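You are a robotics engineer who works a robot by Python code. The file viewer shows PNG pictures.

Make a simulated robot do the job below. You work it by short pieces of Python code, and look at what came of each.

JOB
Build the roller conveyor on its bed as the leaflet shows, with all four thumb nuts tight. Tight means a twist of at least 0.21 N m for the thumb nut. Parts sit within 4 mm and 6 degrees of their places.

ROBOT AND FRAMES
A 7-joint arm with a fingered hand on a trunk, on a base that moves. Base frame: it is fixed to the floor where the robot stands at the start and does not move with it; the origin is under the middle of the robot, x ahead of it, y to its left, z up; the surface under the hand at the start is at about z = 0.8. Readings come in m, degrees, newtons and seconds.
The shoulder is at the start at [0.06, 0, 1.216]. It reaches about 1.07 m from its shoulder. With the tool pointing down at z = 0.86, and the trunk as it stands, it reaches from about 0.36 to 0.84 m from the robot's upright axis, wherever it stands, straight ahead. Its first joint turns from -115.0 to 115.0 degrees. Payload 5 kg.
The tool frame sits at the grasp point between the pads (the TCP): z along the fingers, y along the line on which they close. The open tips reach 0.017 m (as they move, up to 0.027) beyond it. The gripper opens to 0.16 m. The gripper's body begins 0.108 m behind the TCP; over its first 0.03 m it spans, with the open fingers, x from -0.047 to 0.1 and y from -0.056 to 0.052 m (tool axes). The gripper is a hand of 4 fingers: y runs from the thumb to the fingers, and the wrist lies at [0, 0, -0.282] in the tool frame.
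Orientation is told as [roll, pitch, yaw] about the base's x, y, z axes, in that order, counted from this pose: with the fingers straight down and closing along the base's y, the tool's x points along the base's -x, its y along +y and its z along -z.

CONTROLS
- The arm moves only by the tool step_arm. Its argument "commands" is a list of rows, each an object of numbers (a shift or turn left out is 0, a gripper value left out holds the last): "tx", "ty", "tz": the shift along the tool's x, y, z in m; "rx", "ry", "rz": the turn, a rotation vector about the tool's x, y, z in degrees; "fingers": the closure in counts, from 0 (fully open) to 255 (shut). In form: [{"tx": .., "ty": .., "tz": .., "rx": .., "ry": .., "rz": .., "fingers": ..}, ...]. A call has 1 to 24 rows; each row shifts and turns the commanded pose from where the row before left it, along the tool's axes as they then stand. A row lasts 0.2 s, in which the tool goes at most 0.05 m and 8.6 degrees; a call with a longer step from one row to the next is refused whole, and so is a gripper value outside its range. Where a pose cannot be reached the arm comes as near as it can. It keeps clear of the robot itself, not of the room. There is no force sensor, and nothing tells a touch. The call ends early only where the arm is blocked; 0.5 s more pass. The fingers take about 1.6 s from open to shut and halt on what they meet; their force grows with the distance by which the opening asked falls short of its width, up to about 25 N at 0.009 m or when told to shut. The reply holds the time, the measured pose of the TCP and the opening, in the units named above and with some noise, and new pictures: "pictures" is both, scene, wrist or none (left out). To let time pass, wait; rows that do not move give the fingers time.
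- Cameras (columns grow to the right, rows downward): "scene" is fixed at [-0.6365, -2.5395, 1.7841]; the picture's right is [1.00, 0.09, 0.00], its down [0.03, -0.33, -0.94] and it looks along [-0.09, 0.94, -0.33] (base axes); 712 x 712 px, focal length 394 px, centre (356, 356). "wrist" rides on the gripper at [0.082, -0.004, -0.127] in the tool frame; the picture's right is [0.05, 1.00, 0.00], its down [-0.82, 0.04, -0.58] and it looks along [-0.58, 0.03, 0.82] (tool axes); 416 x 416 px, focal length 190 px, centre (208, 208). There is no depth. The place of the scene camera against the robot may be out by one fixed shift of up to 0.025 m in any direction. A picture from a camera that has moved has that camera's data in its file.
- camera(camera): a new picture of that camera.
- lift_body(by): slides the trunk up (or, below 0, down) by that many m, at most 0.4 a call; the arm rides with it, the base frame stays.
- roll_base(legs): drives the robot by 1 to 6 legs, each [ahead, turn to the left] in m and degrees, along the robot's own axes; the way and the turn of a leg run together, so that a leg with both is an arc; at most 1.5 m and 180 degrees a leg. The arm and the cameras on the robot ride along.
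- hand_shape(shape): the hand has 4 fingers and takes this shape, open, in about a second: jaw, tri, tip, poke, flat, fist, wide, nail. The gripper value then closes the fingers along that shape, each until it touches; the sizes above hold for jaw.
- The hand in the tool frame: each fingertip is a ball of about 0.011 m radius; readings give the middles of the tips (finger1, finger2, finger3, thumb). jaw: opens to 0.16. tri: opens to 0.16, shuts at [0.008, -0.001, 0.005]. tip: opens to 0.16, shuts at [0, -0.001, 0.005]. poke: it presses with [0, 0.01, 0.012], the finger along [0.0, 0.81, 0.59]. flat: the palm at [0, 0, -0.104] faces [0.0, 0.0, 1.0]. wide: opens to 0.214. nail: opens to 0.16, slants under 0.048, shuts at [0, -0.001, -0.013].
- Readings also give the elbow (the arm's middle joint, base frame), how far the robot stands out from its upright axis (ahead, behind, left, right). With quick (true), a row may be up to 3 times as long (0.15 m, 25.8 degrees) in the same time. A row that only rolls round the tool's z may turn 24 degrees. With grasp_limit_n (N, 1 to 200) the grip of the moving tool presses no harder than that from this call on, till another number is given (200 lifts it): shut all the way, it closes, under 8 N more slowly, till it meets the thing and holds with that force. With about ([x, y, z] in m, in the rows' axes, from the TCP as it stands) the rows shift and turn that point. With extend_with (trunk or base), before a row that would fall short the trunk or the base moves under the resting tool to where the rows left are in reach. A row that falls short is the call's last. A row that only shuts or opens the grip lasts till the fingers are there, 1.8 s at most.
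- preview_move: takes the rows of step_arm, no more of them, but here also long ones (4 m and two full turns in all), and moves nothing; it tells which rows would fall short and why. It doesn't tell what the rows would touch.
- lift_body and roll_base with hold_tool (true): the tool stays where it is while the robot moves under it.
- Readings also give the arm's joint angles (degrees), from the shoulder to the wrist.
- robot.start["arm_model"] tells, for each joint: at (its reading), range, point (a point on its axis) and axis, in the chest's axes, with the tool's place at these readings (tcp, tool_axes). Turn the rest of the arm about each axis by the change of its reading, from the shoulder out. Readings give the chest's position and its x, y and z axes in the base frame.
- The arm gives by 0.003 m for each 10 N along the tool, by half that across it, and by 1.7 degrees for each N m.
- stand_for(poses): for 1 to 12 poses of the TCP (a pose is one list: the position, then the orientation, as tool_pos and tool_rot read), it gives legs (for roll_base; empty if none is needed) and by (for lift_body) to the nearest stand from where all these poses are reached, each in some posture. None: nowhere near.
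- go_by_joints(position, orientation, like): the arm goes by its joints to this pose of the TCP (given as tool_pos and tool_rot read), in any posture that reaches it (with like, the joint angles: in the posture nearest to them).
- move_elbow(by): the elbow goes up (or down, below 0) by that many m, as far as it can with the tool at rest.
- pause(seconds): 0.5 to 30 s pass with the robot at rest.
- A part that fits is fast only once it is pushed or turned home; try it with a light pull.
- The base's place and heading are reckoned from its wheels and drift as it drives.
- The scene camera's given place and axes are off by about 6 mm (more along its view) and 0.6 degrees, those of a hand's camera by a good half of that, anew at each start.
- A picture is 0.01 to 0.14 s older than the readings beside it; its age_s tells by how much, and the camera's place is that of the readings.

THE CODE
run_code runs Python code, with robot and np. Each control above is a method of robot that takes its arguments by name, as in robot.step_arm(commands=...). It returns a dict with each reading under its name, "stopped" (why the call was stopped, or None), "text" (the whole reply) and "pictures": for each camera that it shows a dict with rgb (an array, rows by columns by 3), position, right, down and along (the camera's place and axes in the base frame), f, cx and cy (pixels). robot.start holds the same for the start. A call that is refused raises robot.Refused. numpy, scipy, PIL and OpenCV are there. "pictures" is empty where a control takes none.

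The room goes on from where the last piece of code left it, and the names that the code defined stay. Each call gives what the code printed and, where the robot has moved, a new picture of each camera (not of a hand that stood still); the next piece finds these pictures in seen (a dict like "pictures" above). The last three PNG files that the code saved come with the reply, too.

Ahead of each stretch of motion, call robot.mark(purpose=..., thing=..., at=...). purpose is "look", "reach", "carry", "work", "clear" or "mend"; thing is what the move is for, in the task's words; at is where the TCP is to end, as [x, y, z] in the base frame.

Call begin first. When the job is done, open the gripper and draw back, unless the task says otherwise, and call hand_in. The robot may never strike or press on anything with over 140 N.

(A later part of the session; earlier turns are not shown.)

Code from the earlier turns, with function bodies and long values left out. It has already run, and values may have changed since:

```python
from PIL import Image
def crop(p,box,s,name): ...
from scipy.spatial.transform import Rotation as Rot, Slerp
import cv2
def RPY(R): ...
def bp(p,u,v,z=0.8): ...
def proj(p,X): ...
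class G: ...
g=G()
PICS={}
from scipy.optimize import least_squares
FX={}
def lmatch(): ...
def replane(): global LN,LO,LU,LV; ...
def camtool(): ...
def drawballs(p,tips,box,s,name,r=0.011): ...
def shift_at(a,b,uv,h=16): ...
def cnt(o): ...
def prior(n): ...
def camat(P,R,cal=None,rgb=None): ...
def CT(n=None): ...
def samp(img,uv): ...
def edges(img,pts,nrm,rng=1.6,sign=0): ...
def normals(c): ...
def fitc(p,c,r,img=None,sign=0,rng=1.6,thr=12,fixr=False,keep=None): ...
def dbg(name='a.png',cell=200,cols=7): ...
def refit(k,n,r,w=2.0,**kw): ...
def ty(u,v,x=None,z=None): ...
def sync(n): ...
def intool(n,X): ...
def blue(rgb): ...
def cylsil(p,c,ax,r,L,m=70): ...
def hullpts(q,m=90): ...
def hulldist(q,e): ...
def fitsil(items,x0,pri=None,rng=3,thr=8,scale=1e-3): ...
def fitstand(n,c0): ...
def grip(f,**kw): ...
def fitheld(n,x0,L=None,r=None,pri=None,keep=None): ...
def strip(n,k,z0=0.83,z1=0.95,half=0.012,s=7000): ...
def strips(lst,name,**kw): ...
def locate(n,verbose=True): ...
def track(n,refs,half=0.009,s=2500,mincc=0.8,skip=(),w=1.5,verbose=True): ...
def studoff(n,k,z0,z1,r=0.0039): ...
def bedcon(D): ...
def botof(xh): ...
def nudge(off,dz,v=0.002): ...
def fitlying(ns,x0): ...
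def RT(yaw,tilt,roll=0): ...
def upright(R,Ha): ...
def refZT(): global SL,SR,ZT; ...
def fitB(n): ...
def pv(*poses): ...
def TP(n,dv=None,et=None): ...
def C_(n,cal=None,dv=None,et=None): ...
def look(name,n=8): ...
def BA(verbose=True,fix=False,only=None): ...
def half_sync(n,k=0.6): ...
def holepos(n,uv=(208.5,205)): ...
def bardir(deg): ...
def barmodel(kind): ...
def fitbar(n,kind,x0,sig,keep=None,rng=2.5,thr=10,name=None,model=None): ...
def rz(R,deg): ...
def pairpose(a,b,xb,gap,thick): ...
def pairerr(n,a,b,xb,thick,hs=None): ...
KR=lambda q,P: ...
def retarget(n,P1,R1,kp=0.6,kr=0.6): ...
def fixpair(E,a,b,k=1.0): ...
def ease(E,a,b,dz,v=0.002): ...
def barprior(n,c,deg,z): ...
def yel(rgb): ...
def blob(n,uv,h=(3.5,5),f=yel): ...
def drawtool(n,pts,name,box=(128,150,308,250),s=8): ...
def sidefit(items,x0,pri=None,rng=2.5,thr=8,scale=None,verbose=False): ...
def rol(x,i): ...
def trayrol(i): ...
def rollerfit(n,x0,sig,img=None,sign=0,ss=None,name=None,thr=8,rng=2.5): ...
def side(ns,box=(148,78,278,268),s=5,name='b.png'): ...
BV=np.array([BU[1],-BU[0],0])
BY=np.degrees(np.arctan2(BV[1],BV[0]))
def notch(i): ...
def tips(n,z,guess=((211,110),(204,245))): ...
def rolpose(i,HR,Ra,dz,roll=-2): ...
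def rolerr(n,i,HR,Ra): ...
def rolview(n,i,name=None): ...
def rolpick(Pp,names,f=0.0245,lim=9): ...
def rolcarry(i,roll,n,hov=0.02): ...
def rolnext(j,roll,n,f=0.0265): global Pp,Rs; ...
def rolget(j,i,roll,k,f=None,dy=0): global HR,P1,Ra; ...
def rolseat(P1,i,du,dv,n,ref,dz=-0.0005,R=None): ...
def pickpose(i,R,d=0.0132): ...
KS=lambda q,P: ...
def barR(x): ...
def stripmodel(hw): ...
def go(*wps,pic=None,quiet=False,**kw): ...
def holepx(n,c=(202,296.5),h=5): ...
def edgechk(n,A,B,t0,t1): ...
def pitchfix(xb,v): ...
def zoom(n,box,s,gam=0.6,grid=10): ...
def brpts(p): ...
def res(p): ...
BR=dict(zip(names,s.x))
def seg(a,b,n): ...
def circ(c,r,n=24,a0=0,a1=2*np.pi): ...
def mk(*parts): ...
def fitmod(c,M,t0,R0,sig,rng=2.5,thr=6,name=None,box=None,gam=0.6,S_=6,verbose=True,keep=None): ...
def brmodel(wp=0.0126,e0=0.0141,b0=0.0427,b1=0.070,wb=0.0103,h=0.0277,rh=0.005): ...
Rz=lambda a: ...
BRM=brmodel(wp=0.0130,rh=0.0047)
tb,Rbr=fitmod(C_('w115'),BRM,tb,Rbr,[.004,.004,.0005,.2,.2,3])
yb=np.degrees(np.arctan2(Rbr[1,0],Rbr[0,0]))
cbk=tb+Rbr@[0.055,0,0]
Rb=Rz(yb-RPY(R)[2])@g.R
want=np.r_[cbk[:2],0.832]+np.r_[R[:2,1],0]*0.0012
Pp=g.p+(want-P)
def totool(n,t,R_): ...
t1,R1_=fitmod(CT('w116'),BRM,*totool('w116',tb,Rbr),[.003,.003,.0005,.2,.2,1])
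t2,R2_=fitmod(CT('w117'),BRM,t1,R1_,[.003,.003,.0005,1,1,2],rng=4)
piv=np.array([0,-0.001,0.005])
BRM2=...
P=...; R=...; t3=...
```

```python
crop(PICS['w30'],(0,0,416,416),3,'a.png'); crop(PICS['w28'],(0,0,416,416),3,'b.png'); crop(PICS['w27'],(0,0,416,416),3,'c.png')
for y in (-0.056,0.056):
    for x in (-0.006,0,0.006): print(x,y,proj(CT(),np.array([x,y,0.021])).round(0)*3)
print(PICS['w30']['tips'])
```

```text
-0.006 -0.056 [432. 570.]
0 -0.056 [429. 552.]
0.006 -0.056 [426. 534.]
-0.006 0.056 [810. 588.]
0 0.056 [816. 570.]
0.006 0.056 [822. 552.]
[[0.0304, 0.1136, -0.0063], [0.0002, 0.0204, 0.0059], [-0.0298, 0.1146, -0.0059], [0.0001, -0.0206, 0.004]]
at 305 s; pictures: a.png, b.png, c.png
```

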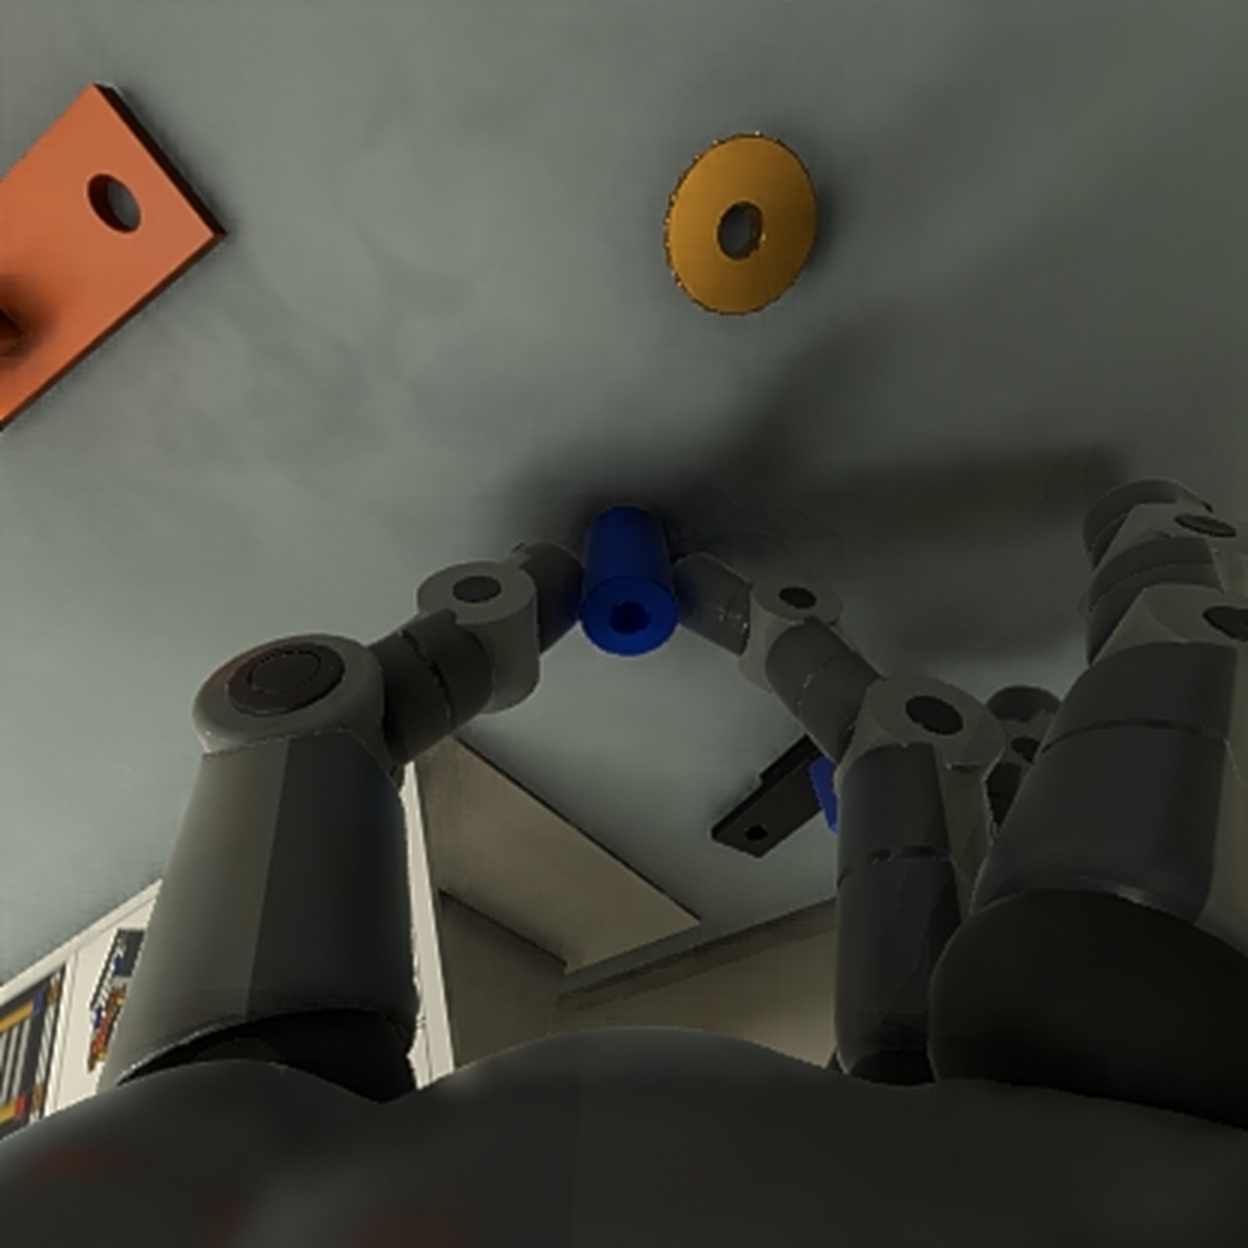

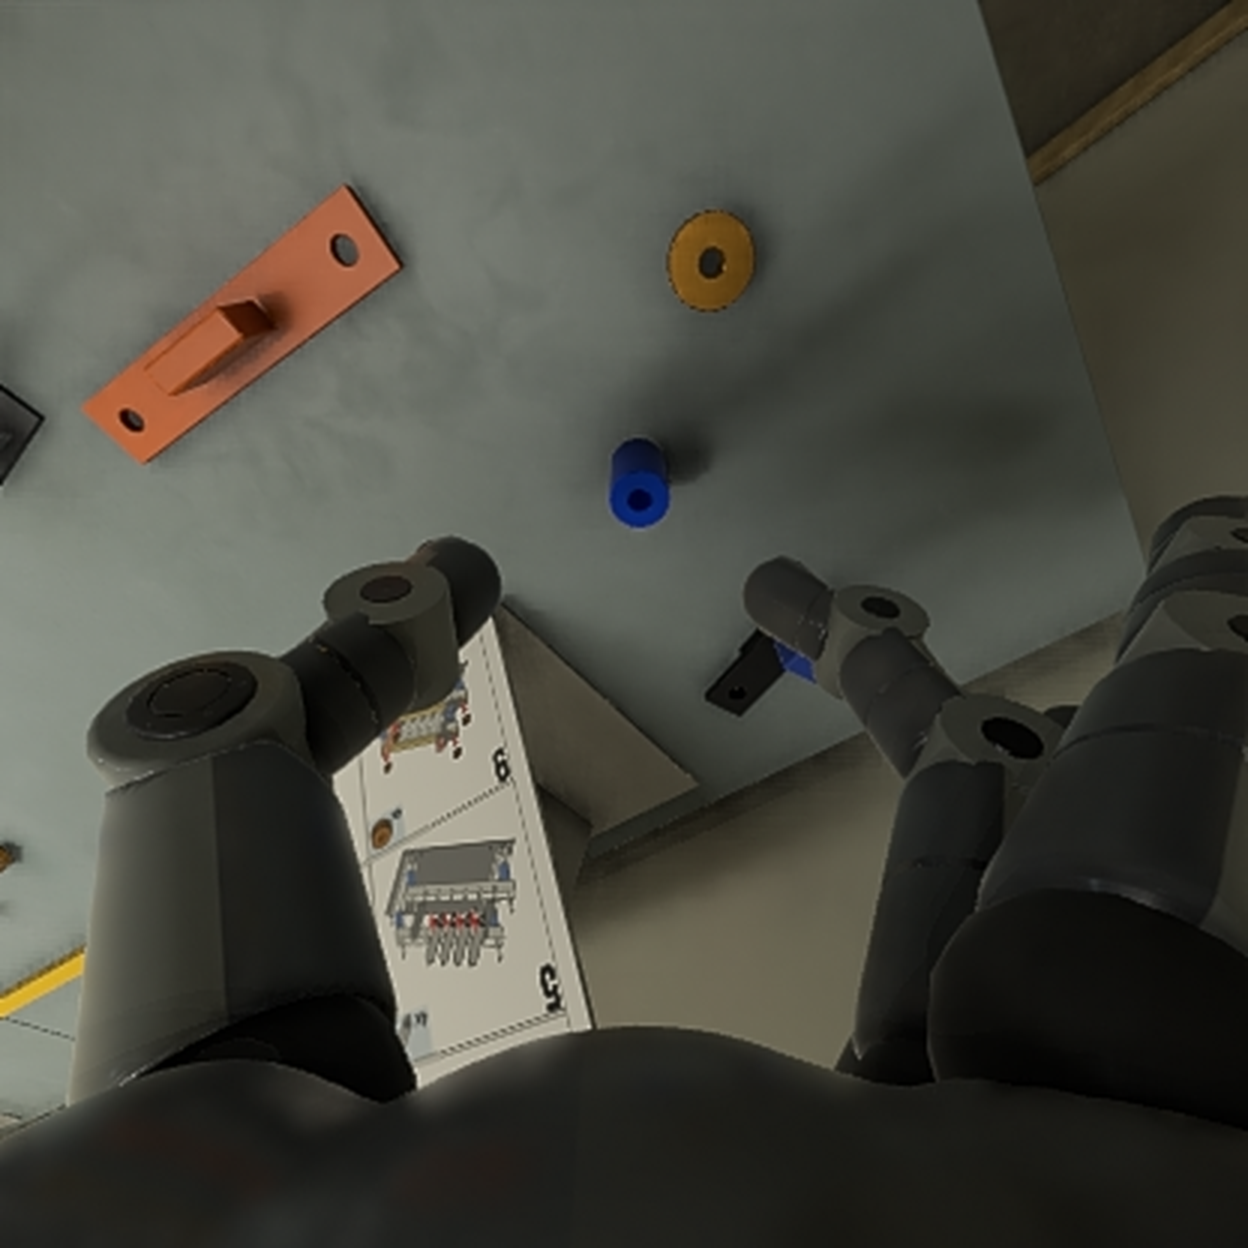

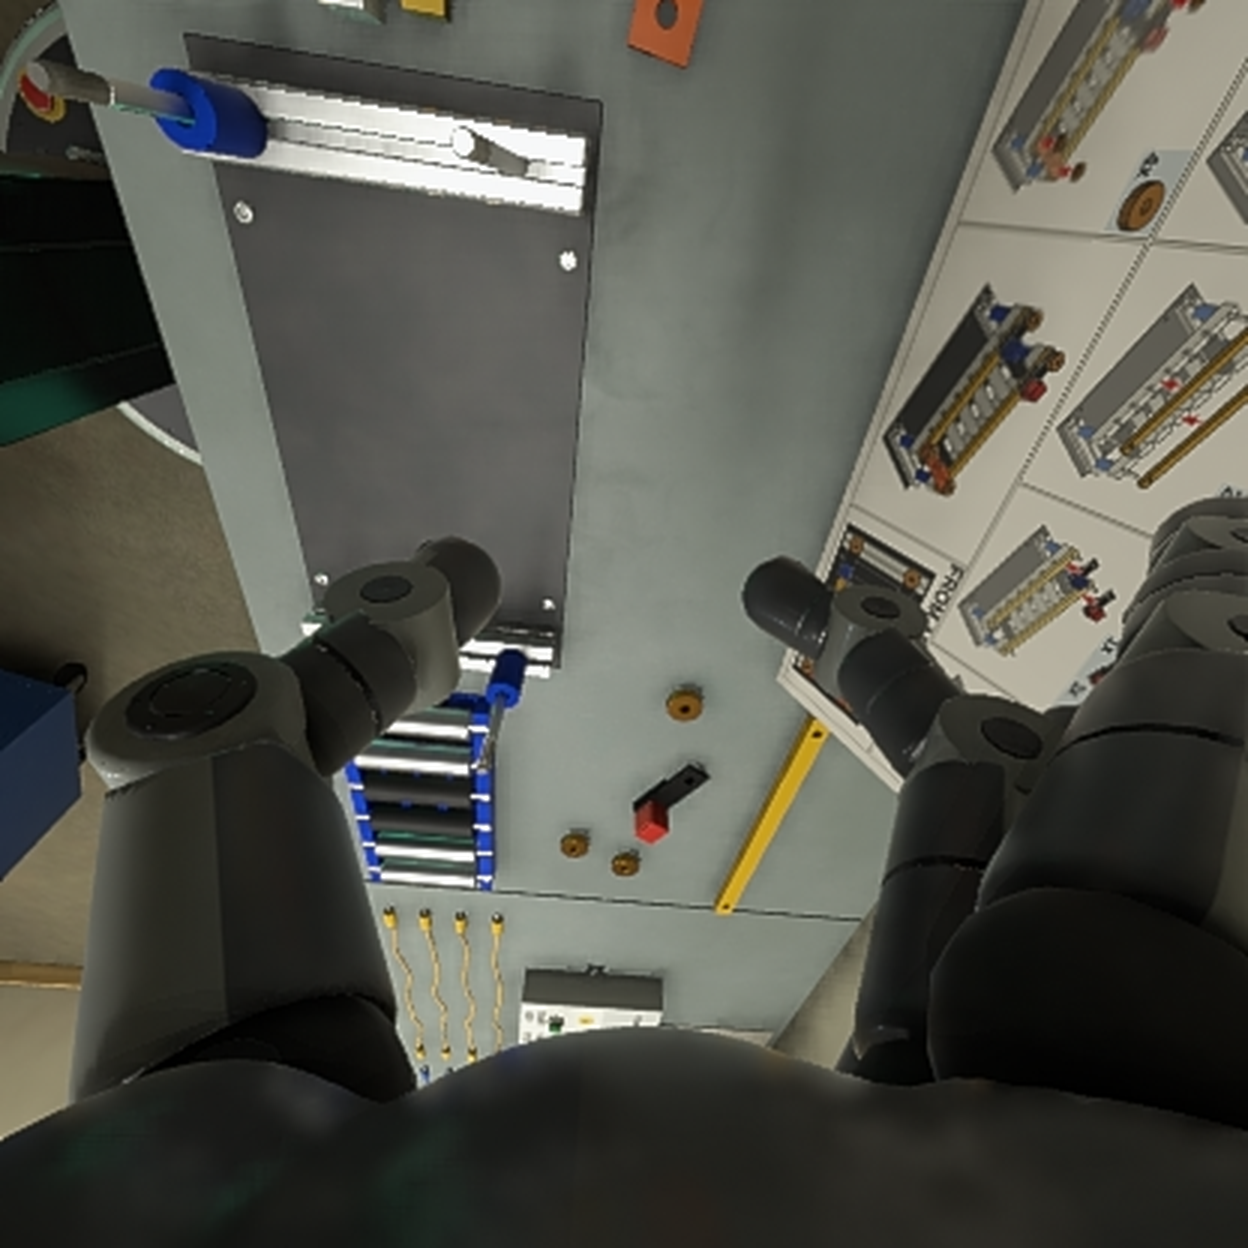

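```python
robot.mark(purpose='mend',thing='red reflector bracket',at=[0.739,-0.254,0.835])
go(dict(p=g.p+[0,0,-0.019],v=0.005),dict(n=1),quiet=True)
grip(cnt(0.045))
go(dict(p=g.p+[0,0,0.036],v=0.018))
look('w119')
tb,Rbr=fitmod(C_('w119'),BRM,tb,Rbr,[.004,.004,.0005,.2,.2,3],name='b.png',rng=4); yb=np.degrees(np.arctan2(Rbr[1,0],Rbr[0,0])); print(tb,yb)
crop(PICS['w119'],(108,0,308,260),4,'a.png')
```

```text
t 307.8 pos [0.7417, -0.2533, 0.8333] rot [2.1, 0.0, -116.4] open 0.0452 stop None | err mm [ 1.4  1.9 -1.2] deg [0.2 0.4 0.3] J [-0.2, 50.8, -36.0, 84.3, 17.3, 63.1, -36.0]
[[0.0297, 0.0325, 0.0059], [0.0004, 0.0328, 0.0056], [-0.0305, 0.0323, 0.0065], [0.0002, -0.035, 0.0036]]
t 308.7 pos [0.7417, -0.2532, 0.8673] rot [2.1, 0.2, -116.4] open 0.0452 stop None | err mm [ 1.4  2.  -3.2] deg [0.4 0.3 0.3] J [-1.5, 48.4, -38.3, 83.7, 15.1, 67.2, -36.6]
w119 tool [ 0.7416 -0.254   0.8681] [   2.14    0.17 -116.43] err mm [ 1.3  1.2 -2.4] deg [0.31 0.24 0.29]
fit d [-1.99  0.39  0.14] [-0.01  0.01  7.48] n [4, 6, 4, 10, 5, 5, 5] med [0.69, -0.43, -0.29, 0.19, -0.57, 0.26, 0.31]
[ 0.7607 -0.2033  0.8103] -108.93255773654293
at 309 s; pictures: scene, wrist, b.png, a.png
```

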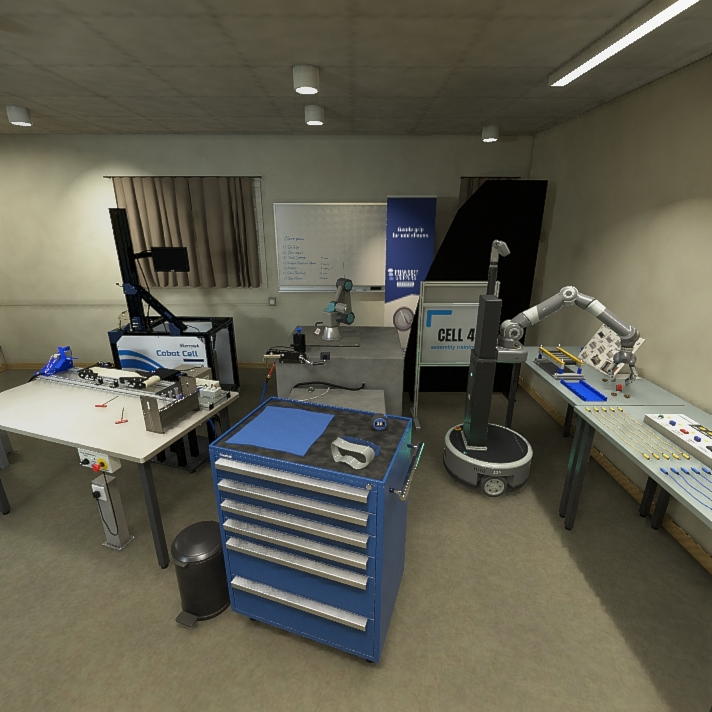

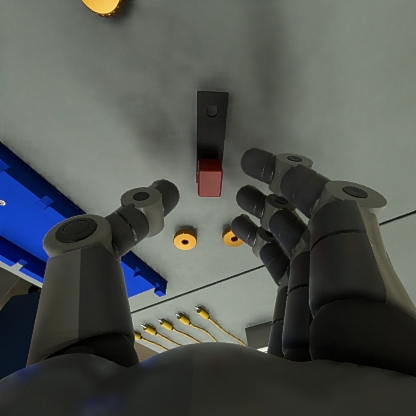

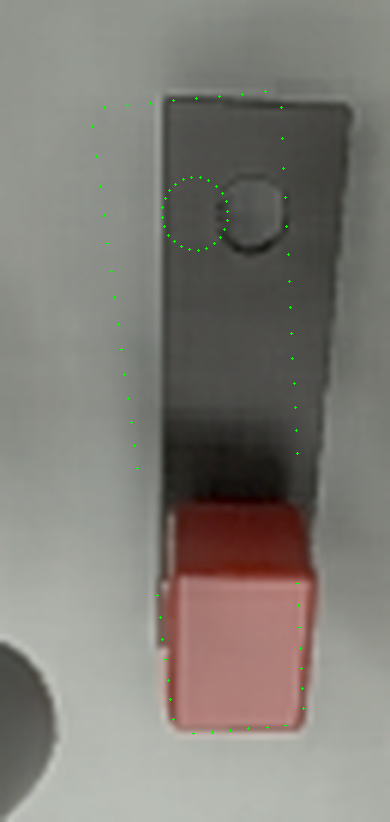

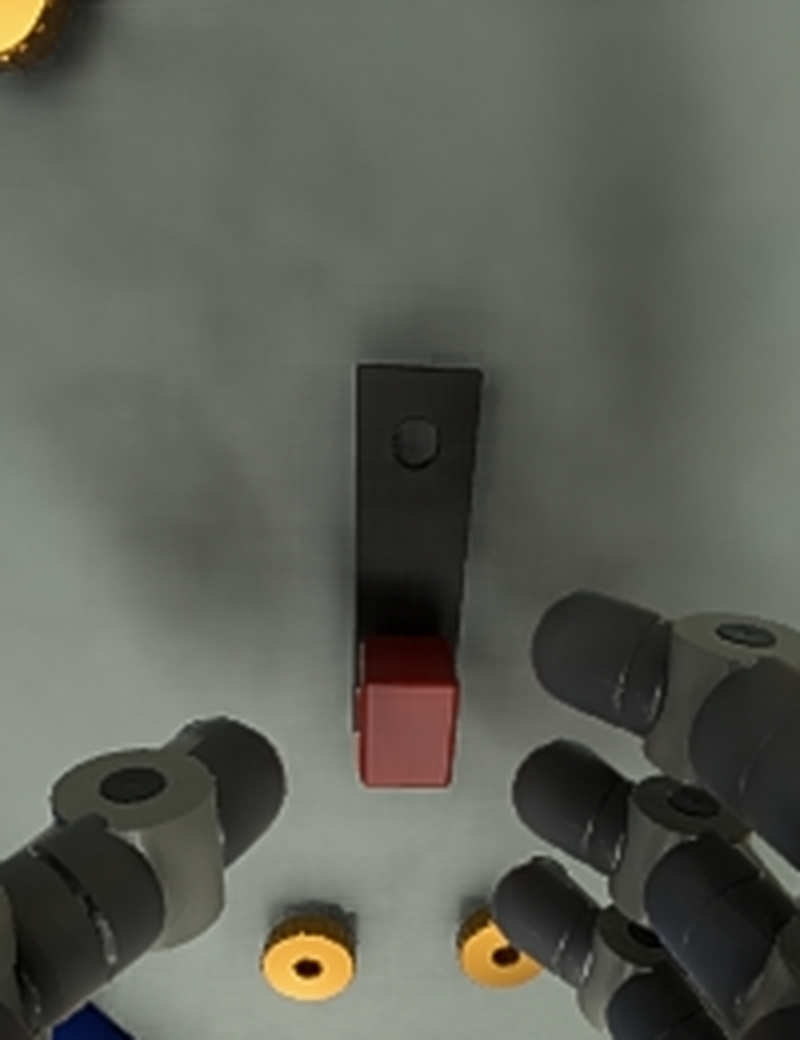

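```python
t0=bp(C_('w119'),212,110.5,0.8101)
tb,Rbr=fitmod(C_('w119'),BRM,t0,Rz(-116.8),[.002,.002,.0005,.2,.2,2],name='b.png',rng=2); yb=np.degrees(np.arctan2(Rbr[1,0],Rbr[0,0])); print(tb,yb)
cbk=tb+Rbr@[0.0563,0,0]
Rb=RT(yb-90,8,-2.5)   # slight lean toward the camera side so that the hole shows
print(Rb[:,0],Rb[:,2], Rb.T@[0,0,-1])
```

```text
fit d [-0.06 -0.16  0.19] [0.   0.04 1.29] n [14, 14, 8, 24, 7, 5, 6] med [-0.02, -0.07, -0.1, -0.29, -0.01, -0.32, 0.21]
[ 0.7682 -0.2066  0.8103] -115.51301372866446
[ 0.8963 -0.421   0.139 ] [ 0.107  -0.0989 -0.9893] [-0.139  -0.0436  0.9893]
at 309 s; pictures: b.png
```

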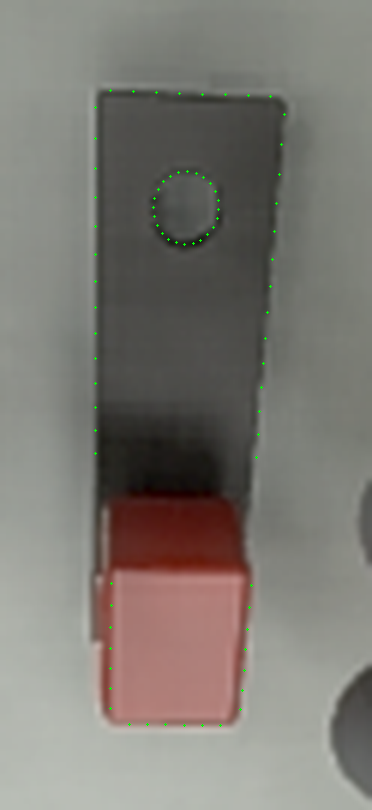

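```python
PC=np.array([0,-0.001,0.005])
Rb=RT(yb-90,-8,-2.5); Pp=np.r_[cbk[:2],0.828]-Rb@PC; print(Pp)
robot.mark(purpose='mend',thing='red reflector bracket',at=Pp.tolist())
r=robot.hand_shape(shape='tip'); g.last=r; g.f=0; print(r['fingertips'])
go(dict(p=Pp+[0,0,0.036],R=Rb,f=cnt(0.05),w=8.4),dict(n=1))
look('w120'); crop(PICS['w120'],(60,60,360,300),4,'a.png')
BRM3=mk(seg([-0.012,0.013,0],[0.04,0.013,0],14),seg([-0.012,-0.013,0],[0.04,-0.013,0],14),seg([-0.0141,-0.011,0],[-0.0141,0.011,0],8),circ([0,0,0],0.0047),seg([0.046,0.0103,0.0277],[0.067,0.0103,0.0277],7),seg([0.046,-0.0103,0.0277],[0.067,-0.0103,0.0277],7),seg([0.07,-0.007,0.0277],[0.07,0.007,0.0277],6),seg([0.0427,-0.007,0.0277],[0.0427,0.007,0.0277],6))
tb2,Rbr2=fitmod(C_('w120'),BRM3,tb,Rbr,[.002,.002,.0005,.2,.2,1],name='b.png',rng=3)
```

```text
[ 0.7442 -0.2584  0.833 ]
[[0.0297, 0.1212, -0.0118], [0.0009, 0.0899, 0.0065], [-0.0298, 0.1221, -0.0125], [-0.0001, -0.088, 0.0058]]
t 312.5 pos [0.7465, -0.2575, 0.8667] rot [2.5, -8.3, 154.3] open 0.0476 stop None | err mm [ 2.3  0.9 -2.3] deg [0.2 0.3 0.2] J [-6.4, 65.0, -58.8, 68.2, 18.9, 96.4, 38.3]
w120 tool [ 0.745  -0.2594  0.8664] [  2.5   -8.32 154.32] err mm [ 0.8 -0.9 -2.6] deg [0.17 0.29 0.18]
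fit d [-1.08  0.42 -0.4 ] [-0.1  -0.03 -0.58] n [12, 14, 8, 21, 7, 7, 6, 5] med [0.24, -0.25, 0.26, 0.16, 0.29, -0.07, -0.0, -0.22]
at 312 s; pictures: scene, wrist, a.png, b.png
```

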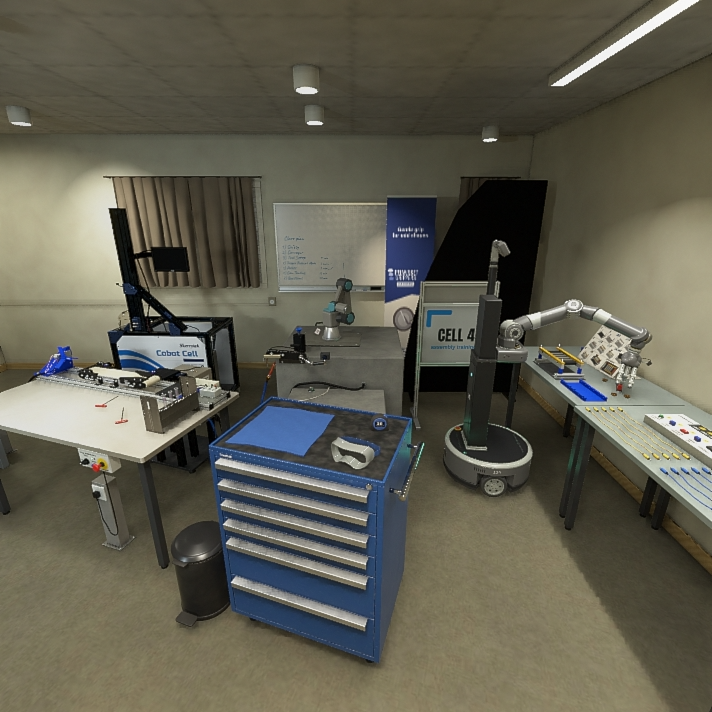

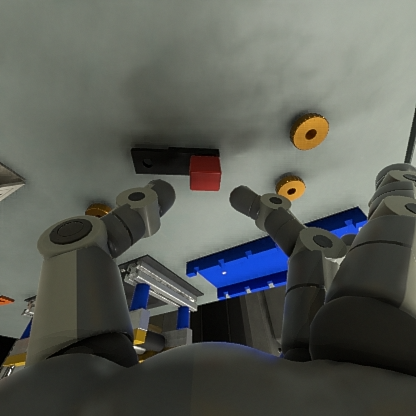

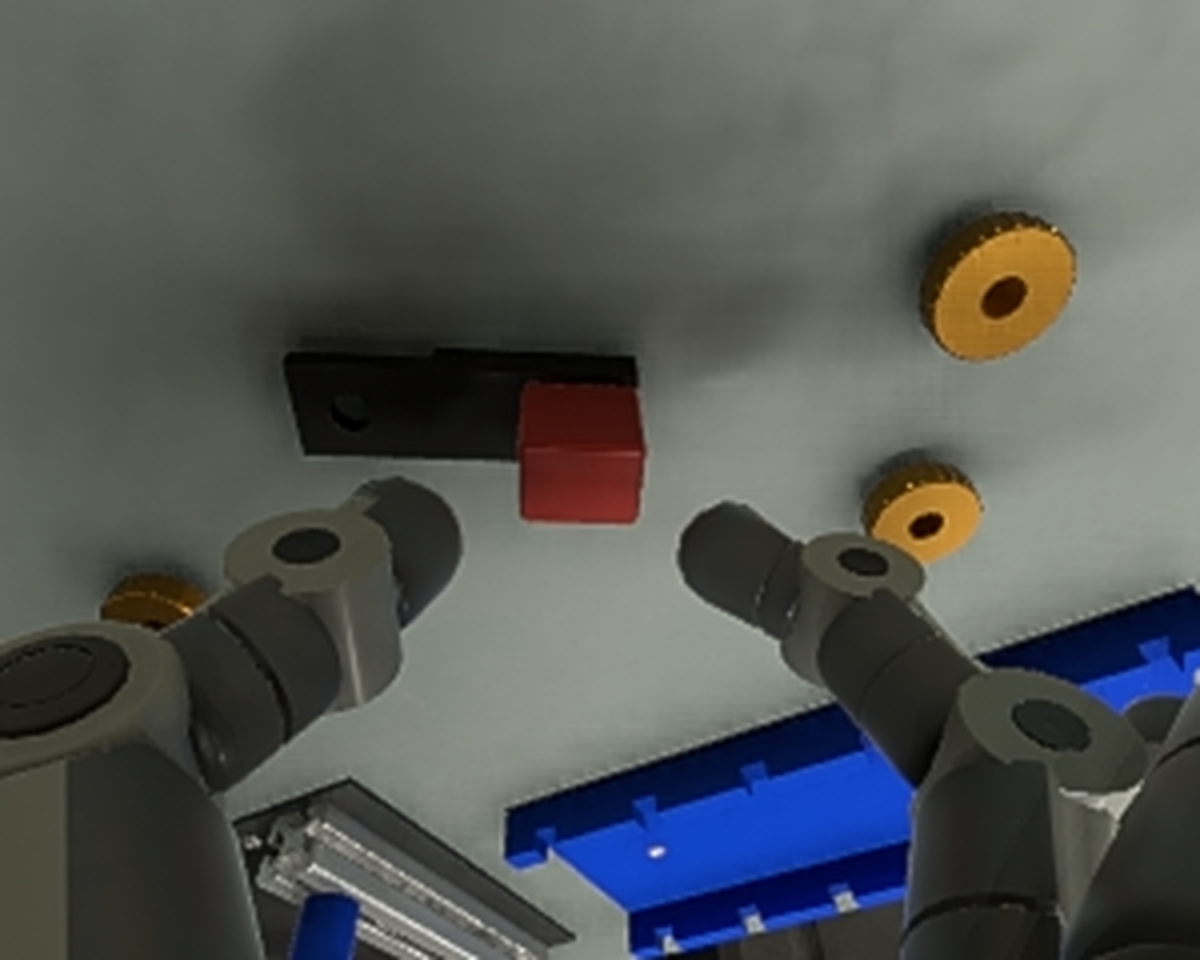

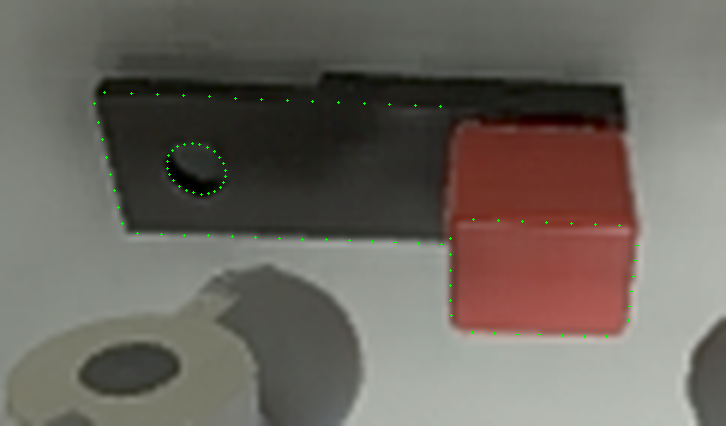

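```python
tb=(tb+tb2)/2; Rbr=Rz((yb+np.degrees(np.arctan2(Rbr2[1,0],Rbr2[0,0])))/2); cbk=tb+Rbr@[0.0563,0,0]
P,R=TP('w120'); Rb=Rz(-0.45)@g.R
Pp=np.r_[cbk[:2],0.828]-R@PC-np.array([0.7,0.7,0.6])*(P-g.p); print(Pp)
go(dict(p=Pp+[0,0,0.016],v=0.01,R=Rb),dict(p=Pp,v=0.0055),dict(n=1))
look('w121')
def bkeep(q,P): return ~((q[:,0]<192)&(q[:,1]>178)&(P[:,2]<0.01))
t1,R1_=fitmod(CT('w121'),BRM3,*totool('w121',tb,Rbr),[.001,.003,.0005,.2,.2,1],keep=bkeep,name='c.png'); print(t1,t1+R1_@[0.0563,0,0.0177])
assert abs((t1+R1_@[0.0563,0,0.0177])[1]+0.001)<0.0025
grip(255,grasp_limit_n=7); look('w122')
t2,R2_=fitmod(CT('w122'),BRM3,t1,R1_,[.002,.003,.0005,1,1,2],rng=3,keep=bkeep)
robot.mark(purpose='carry',thing='red reflector bracket',at=[0.563,0.158,0.943])
go(dict(n=1),dict(p=g.p+[0,0,0.006],v=0.003),dict(p=g.p+[0,0,0.02],v=0.007),grasp_limit_n=16)
look('w123'); print(g.last['fingertips'])
t3,R3_=fitmod(CT('w123'),BRM3,t2,R2_,[.001,.002,.001,3,3,2],rng=3,name='a.png',keep=bkeep); print(t3)
side(['w121','w122','w123'],(110,140,260,240),4)
```

```text
[ 0.7429 -0.2575  0.8345]
t 313.9 pos [0.7445, -0.2546, 0.8337] rot [2.5, -8.3, 153.9] open 0.0516 stop None | err mm [ 1.6  2.9 -0.8] deg [0.2 0.3 0.2] J [-6.6, 67.2, -57.6, 69.5, 22.1, 92.6, 39.7]
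w121 tool [ 0.7434 -0.2563  0.8334] [  2.5   -8.35 153.91] err mm [ 0.5  1.2 -1.1] deg [0.18 0.31 0.22]
fit d [-1.54 -0.75 -0.26] [-0.04 -0.02  0.07] n [8, 0, 3, 3, 7, 7, 6, 6] med [0.15, None, 0.07, -0.22, -0.21, 0.04, 0.11, -0.15]
[ 0.0017 -0.0571  0.0204] [-0.0006 -0.0002  0.0053]
t 315.6 pos [0.7445, -0.2547, 0.8339] rot [2.4, -8.3, 153.8] open 0.0276 stop None | err mm [ 1.6  2.8 -0.6] deg [0.2 0.2 0.1] J [-6.6, 67.2, -57.7, 69.6, 22.1, 92.6, 39.6]
[[0.0296, 0.1204, -0.011], [-0.0001, 0.021, 0.0051], [-0.03, 0.1203, -0.0122], [-0.0004, -0.0254, 0.0034]]
w122 tool [ 0.7434 -0.2563  0.8337] [  2.47  -8.32 153.88] err mm [ 0.4  1.1 -0.9] deg [0.19 0.27 0.19]
fit d [ 0.71 -1.43  0.09] [-0.1   0.32  1.12] n [7, 0, 3, 5, 7, 7, 5, 3] med [0.23, None, 0.04, 0.04, 0.16, -0.21, 0.28, -0.22]
t 317.1 pos [0.7442, -0.254, 0.8529] rot [2.4, -8.3, 153.8] open 0.026 stop None | err mm [ 1.3  3.5 -1.6] deg [0.2 0.2 0.1] J [-7.2, 66.2, -59.3, 69.3, 21.0, 95.0, 38.6]
w123 tool [ 0.7432 -0.2556  0.8532] [  2.49  -8.26 153.82] err mm [ 0.3  1.9 -1.3] deg [0.15 0.23 0.13]
[[0.0304, 0.0952, 0.0042], [0.0001, 0.0195, 0.0055], [-0.0301, 0.0988, 0.0027], [0.0, -0.0255, 0.0032]]
fit d [-0.42  0.18 -0.21] [-0.32 -0.53 -0.64] n [14, 0, 3, 4, 7, 7, 5, 6] med [0.16, None, 0.01, 0.51, -0.08, -0.0, 0.19, -0.03]
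[ 0.002  -0.0584  0.0203]
at 317 s; pictures: scene, wrist, c.png, a.png, b.png
```

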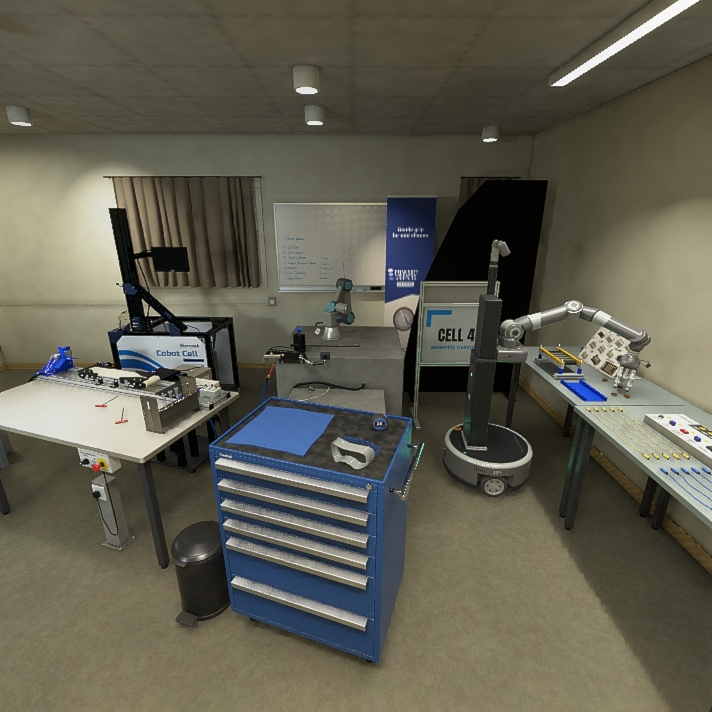

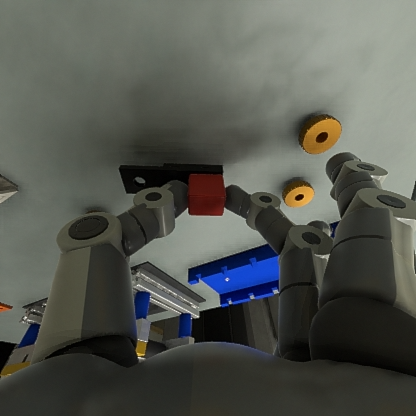

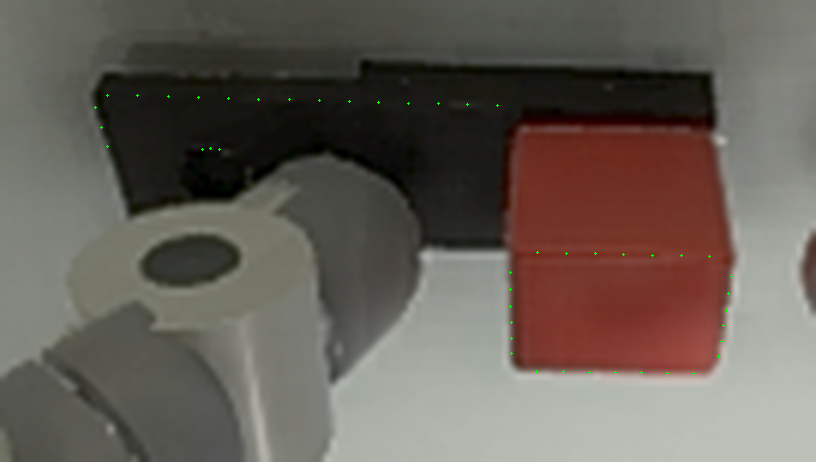

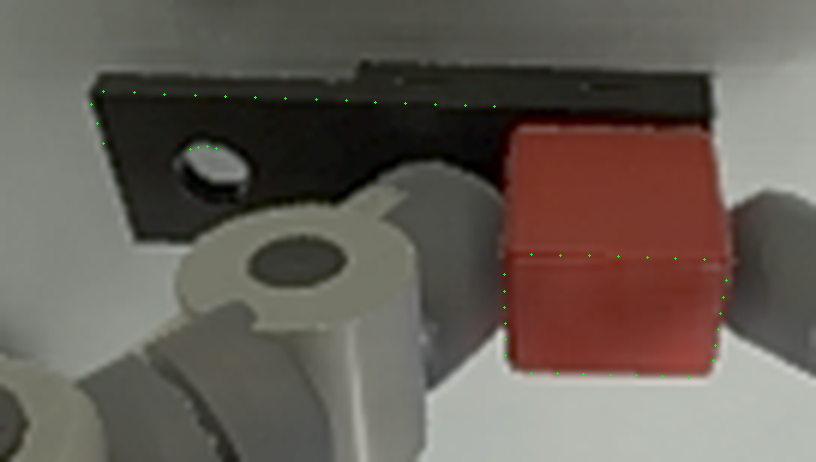

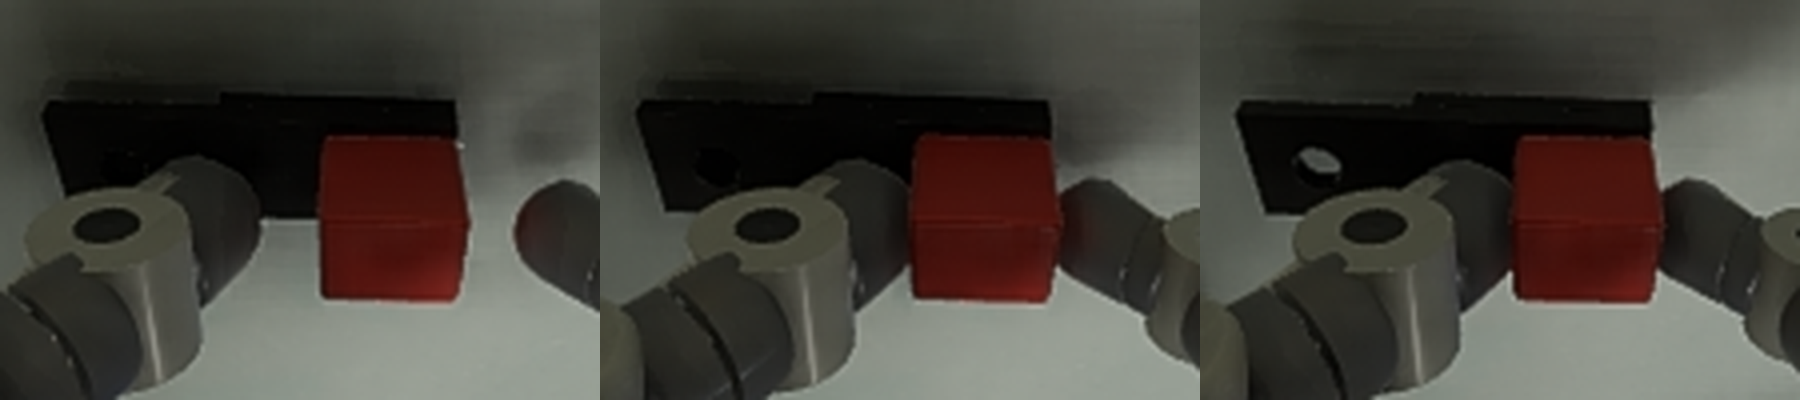

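```python
def brmodel2(s=1,b0=0.0427,b1=0.070,wb=0.0103,h=0.0277):
    # s: side of the plate that faces the camera
    return mk(seg([-0.012,s*0.013,0],[0.04,s*0.013,0],12),seg([-0.012,-s*0.013,0],[0.04,-s*0.013,0],16),seg([-0.0141,-0.011,0],[-0.0141,0.011,0],8),circ([0,0,0],0.0049),
      seg([b0+.003,wb,h],[b1-.003,wb,h],7),seg([b0+.003,-wb,h],[b1-.003,-wb,h],7),seg([b1,-wb+.003,h],[b1,wb-.003,h],6),seg([b0,-wb+.003,h],[b0,wb-.003,h],6),
      seg([-0.012,s*0.013,-0.0064],[0.018,s*0.013,-0.0064],9),seg([0.023,s*0.013,-0.0105],[0.067,s*0.013,-0.0105],12))
BM=brmodel2()
def bkeep(q,P): return ~((np.hypot((q[:,0]-154)/21,(q[:,1]-197)/12)<1.05)|((q[:,0]>155)&(q[:,0]<192)&(q[:,1]>179)&(P[:,2]<0.01)))
fitmod(C_('w120'),BM,tb,Rbr,[.002,.002,.002,2,2,2],rng=2)
t2,R2_=fitmod(CT('w122'),BM,t2,R2_,[.002,.003,.0005,.3,1,1],rng=2,keep=bkeep)
th,Rh_=fitmod(CT('w123'),BM,t2,R2_,[.001,.002,.0005,1,1,1],rng=2,name='a.png',keep=bkeep); print(th,Rh_.T@Rbr.T@np.eye(3) if 0 else '',(TP('w123')[1]@Rh_)[:,2])
def brpose(stud,th,Rh_,ztop):
    Rw=Rz(BY-90); R=Rw@Rh_.T; return np.r_[FX[stud][:2],ztop]-R@th,R
def brerr(n,stud,th,Rh_):
    P,R=TP(n); h=P+R@th; Rw=R@Rh_; hb=h-Rw[:,2]*0.0064; e=FX[stud]-hb
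    lips=[(h+Rw@[u,0,-0.0105]-FX[stud])@BV*1000 for u in (0.02,0.069)]
    print('stud-hole mm',(e*1000).round(2),'yaw err',round(np.degrees(np.arctan2(Rw[1,0],Rw[0,0]))-(BY-90),2),'up',np.degrees(Rw[:2,2]).round(2),'lips across',np.round(lips,2)); return e,np.degrees(np.arctan2(Rw[1,0],Rw[0,0]))-(BY-90)
Ph,Rh=brpose('stFL',th,Rh_,0.938+0.0064+0.018); print(Ph,RPY(Rh))
go(dict(p=g.p+[-0.003,0.004,0.035],v=0.025),dict(p=[0.715,-0.21,0.955],v=0.04,R=Rot.from_rotvec(Rot.from_matrix(Rh@g.R.T).as_rotvec()*0.25).as_matrix()@g.R),dict(p=[0.655,-0.07,1.005],v=0.042,R=Rot.from_rotvec(Rot.from_matrix(Rh@g.R.T).as_rotvec()*0.7).as_matrix()@g.R),dict(p=[Ph[0]+0.02,Ph[1]-0.045,1.005],v=0.042,R=Rh),dict(p=Ph+[0.003,-0.007,0.01],v=0.022),dict(p=Ph+[0,0,0.002],v=0.006),dict(n=1))
look('w124'); track('w124',['w59','w60','w72','w73','w78','w58']); crop(PICS['w124'],(0,0,416,416),3,'b.png')
th2,Rh2=fitmod(CT('w124'),BM,th,Rh_,[.0005,.001,.0003,.5,.5,.7],rng=2,name='a.png',keep=bkeep)
brerr('w124','stFL',th2,Rh2)
```

```text
fit d [-1.17  0.71 -1.29] [-0.31 -0.66 -0.25] n [9, 16, 8, 21, 6, 7, 6, 6, 9, 12] med [-0.07, -0.15, 0.1, 0.03, 0.03, -0.06, 0.34, -0.14, 0.38, 0.06]
fit d [-0.83  0.18  0.29] [ 0.06  0.39 -0.73] n [5, 1, 8, 21, 7, 7, 5, 6, 9, 12] med [0.25, -0.56, 0.03, -0.01, -0.0, -0.22, -0.07, -0.1, 0.4, -0.14]
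fit d [ 0.07 -0.11 -0.19] [-0.23 -0.57 -0.06] n [12, 1, 8, 20, 7, 7, 5, 6, 8, 12] med [-0.05, -0.12, -0.02, 0.29, -0.15, 0.06, 0.27, -0.04, 0.68, 0.0]
[ 0.0017 -0.0585  0.0206]  [-0.0008  0.0073  1.    ]
[0.5638 0.1561 0.9852] [   2.1277   -8.4888 -174.139 ]
t 321.0 pos [0.5637, 0.1582, 0.986] rot [2.1, -8.8, -174.1] open 0.026 stop None | err mm [-0.1  2.1 -1.2] deg [-0.   0.3  0. ] J [-77.8, 34.3, -73.7, 109.4, 6.8, 86.6, 50.3]
w124 tool [0.5631 0.1573 0.985 ] [   2.07   -8.82 -174.13] err mm [-0.6  1.2 -2.1] deg [0.03 0.34 0.  ]
locate w124 dv [-0.18 -0.61  0.65 -0.08  0.01 -0.21] {'scFR': [0.0, 0.3], 'scFL': [0.1, -0.1], 'oh': [-0.5, -0.1], 'bedFL': [0.3, 0.2]}
fit d [ 0.07 -0.04 -0.05] [-0.11  0.06 -0.08] n [12, 1, 8, 21, 7, 7, 4, 6, 8, 9] med [-0.12, -0.0, 0.01, 0.24, 0.21, -0.16, 0.48, -0.09, 0.63, -0.06]
stud-hole mm [  0.68  -0.61 -18.35] yaw err -0.1 up [0.28 0.15] lips across [-0.68 -0.76]
at 321 s; pictures: scene, wrist, b.png, a.png
```

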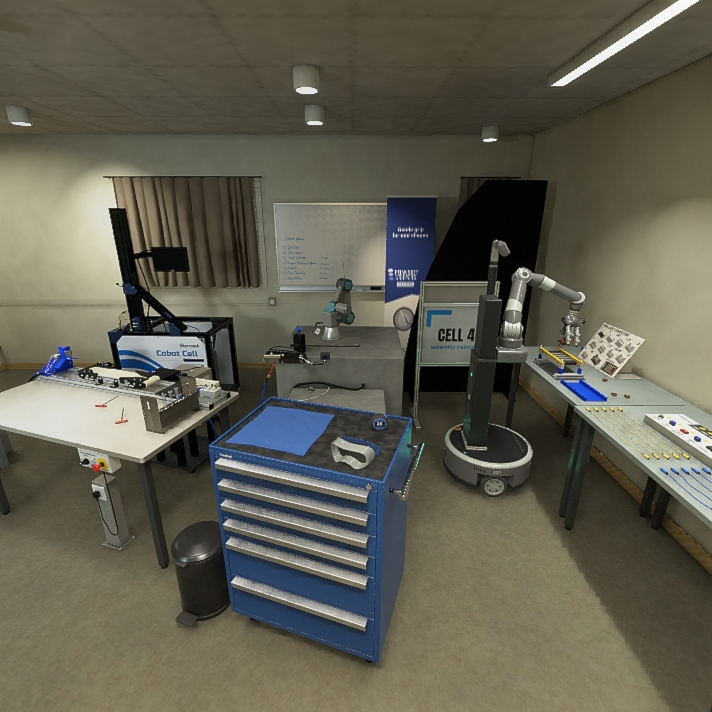

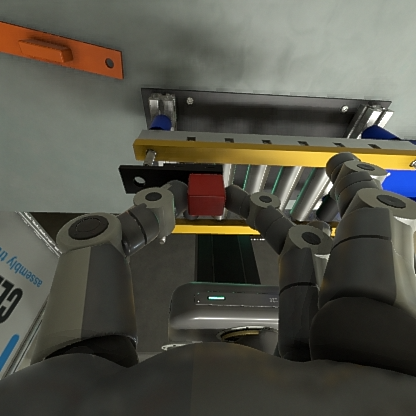

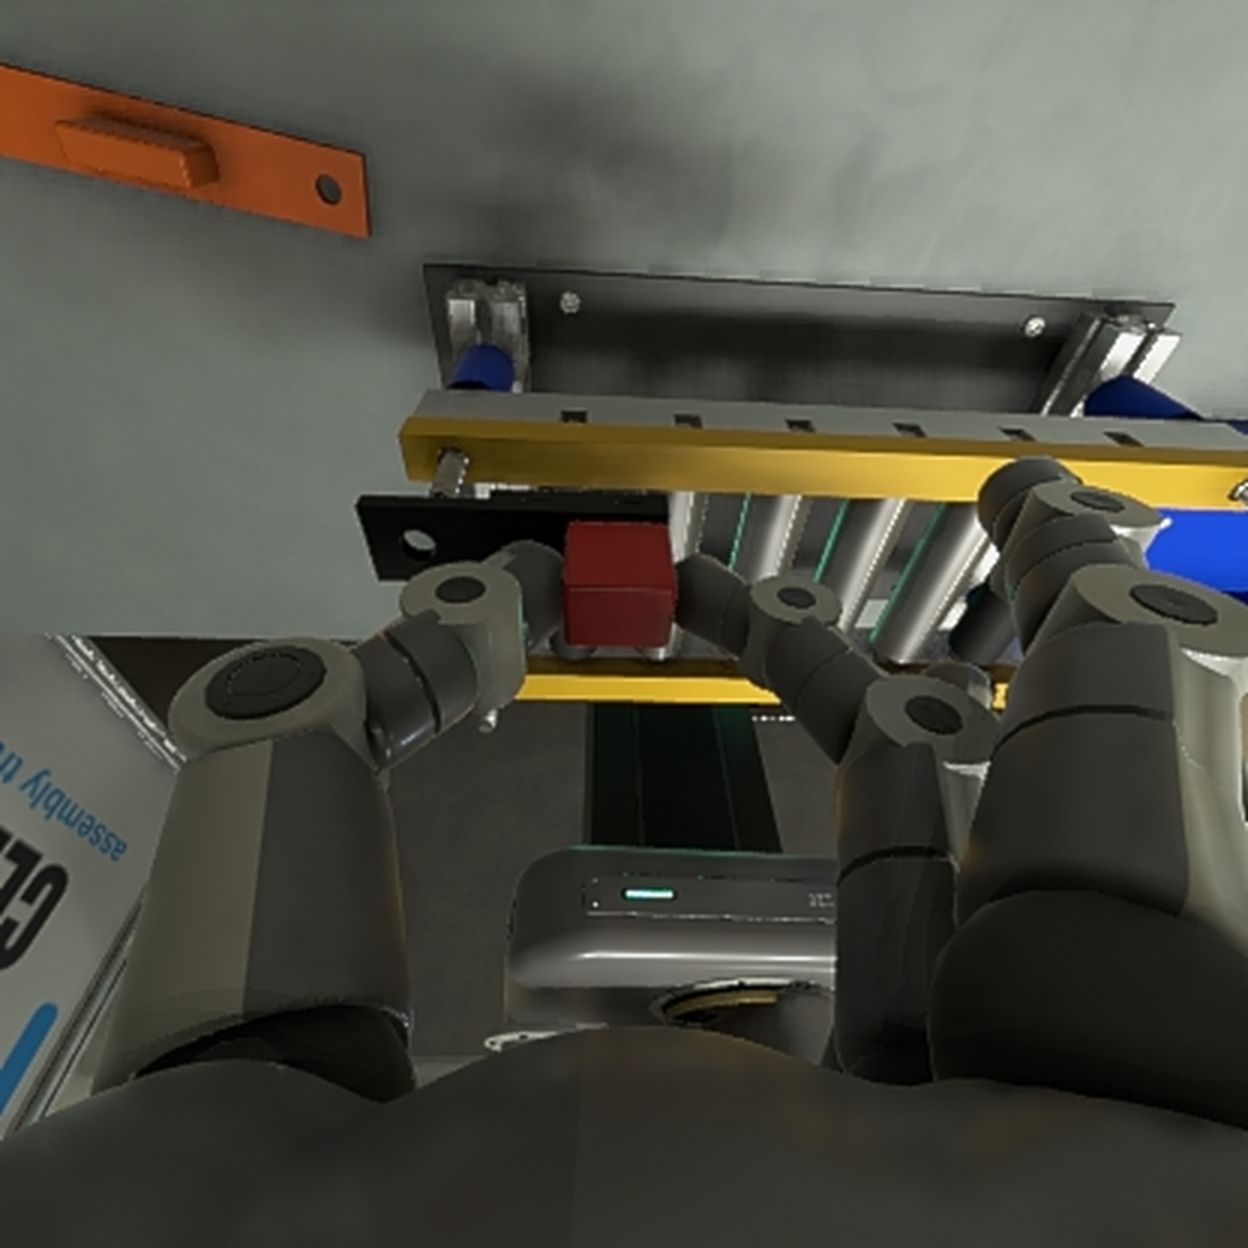

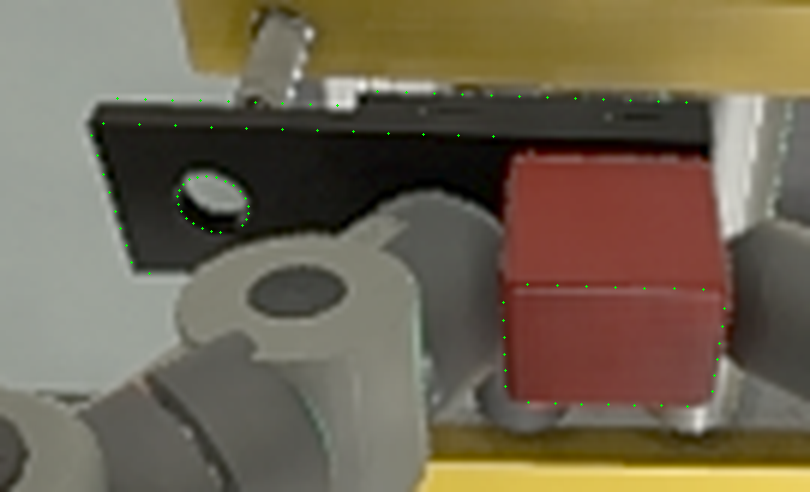

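```python
th,Rh_=th2,Rh2
go(dict(p=g.p+[0.0005,-0.0004,-0.010],v=0.005),dict(p=g.p+[0.0005,-0.0004,-0.0155],v=0.003),dict(n=1))
look('w125'); track('w125',['w124','w59','w60'])
th2,Rh2=fitmod(CT('w125'),BM,th,Rh_,[.0005,.001,.0003,.5,.5,.7],rng=2,name='a.png',keep=bkeep,box=(105,130,245,230),S_=7)
e,ye=brerr('w125','stFL',th2,Rh2)
print(proj(C_('w125'),FX['stFL']), proj(C_('w125'),np.r_[FX['stFL'][:2],0.9138]))
```

```text
t 322.4 pos [0.5642, 0.1572, 0.9706] rot [1.9, -8.7, -174.2] open 0.026 stop None | err mm [-0.1  1.5 -1.1] deg [ 0.2  0.2 -0.1] J [-77.1, 36.1, -73.1, 110.2, 9.4, 85.2, 49.4]
w125 tool [0.563  0.1565 0.9709] [   2.01   -8.78 -174.21] err mm [-1.2  0.8 -0.7] deg [ 0.08  0.31 -0.09]
locate w125 dv [ 0.43  0.09  0.69 -0.03 -0.05 -0.16] {'scFR': [0.1, 0.2], 'scFL': [-0.1, -0.4], 'oh': [-0.3, -0.2], 'bedFL': [0.6, 0.4]}
fit d [ 0.03  0.01 -0.04] [-0.08  0.05 -0.07] n [12, 1, 8, 21, 7, 7, 4, 6, 9, 12] med [-0.1, -0.05, 0.02, 0.25, 0.23, -0.19, 0.41, -0.1, 0.64, -0.08]
stud-hole mm [ 0.06 -0.62 -4.43] yaw err -0.06 up [0.14 0.1 ] lips across [-0.03 -0.09]
[143.1722 174.9218] [148.6793 160.6947]
at 322 s; pictures: scene, wrist, a.png
```

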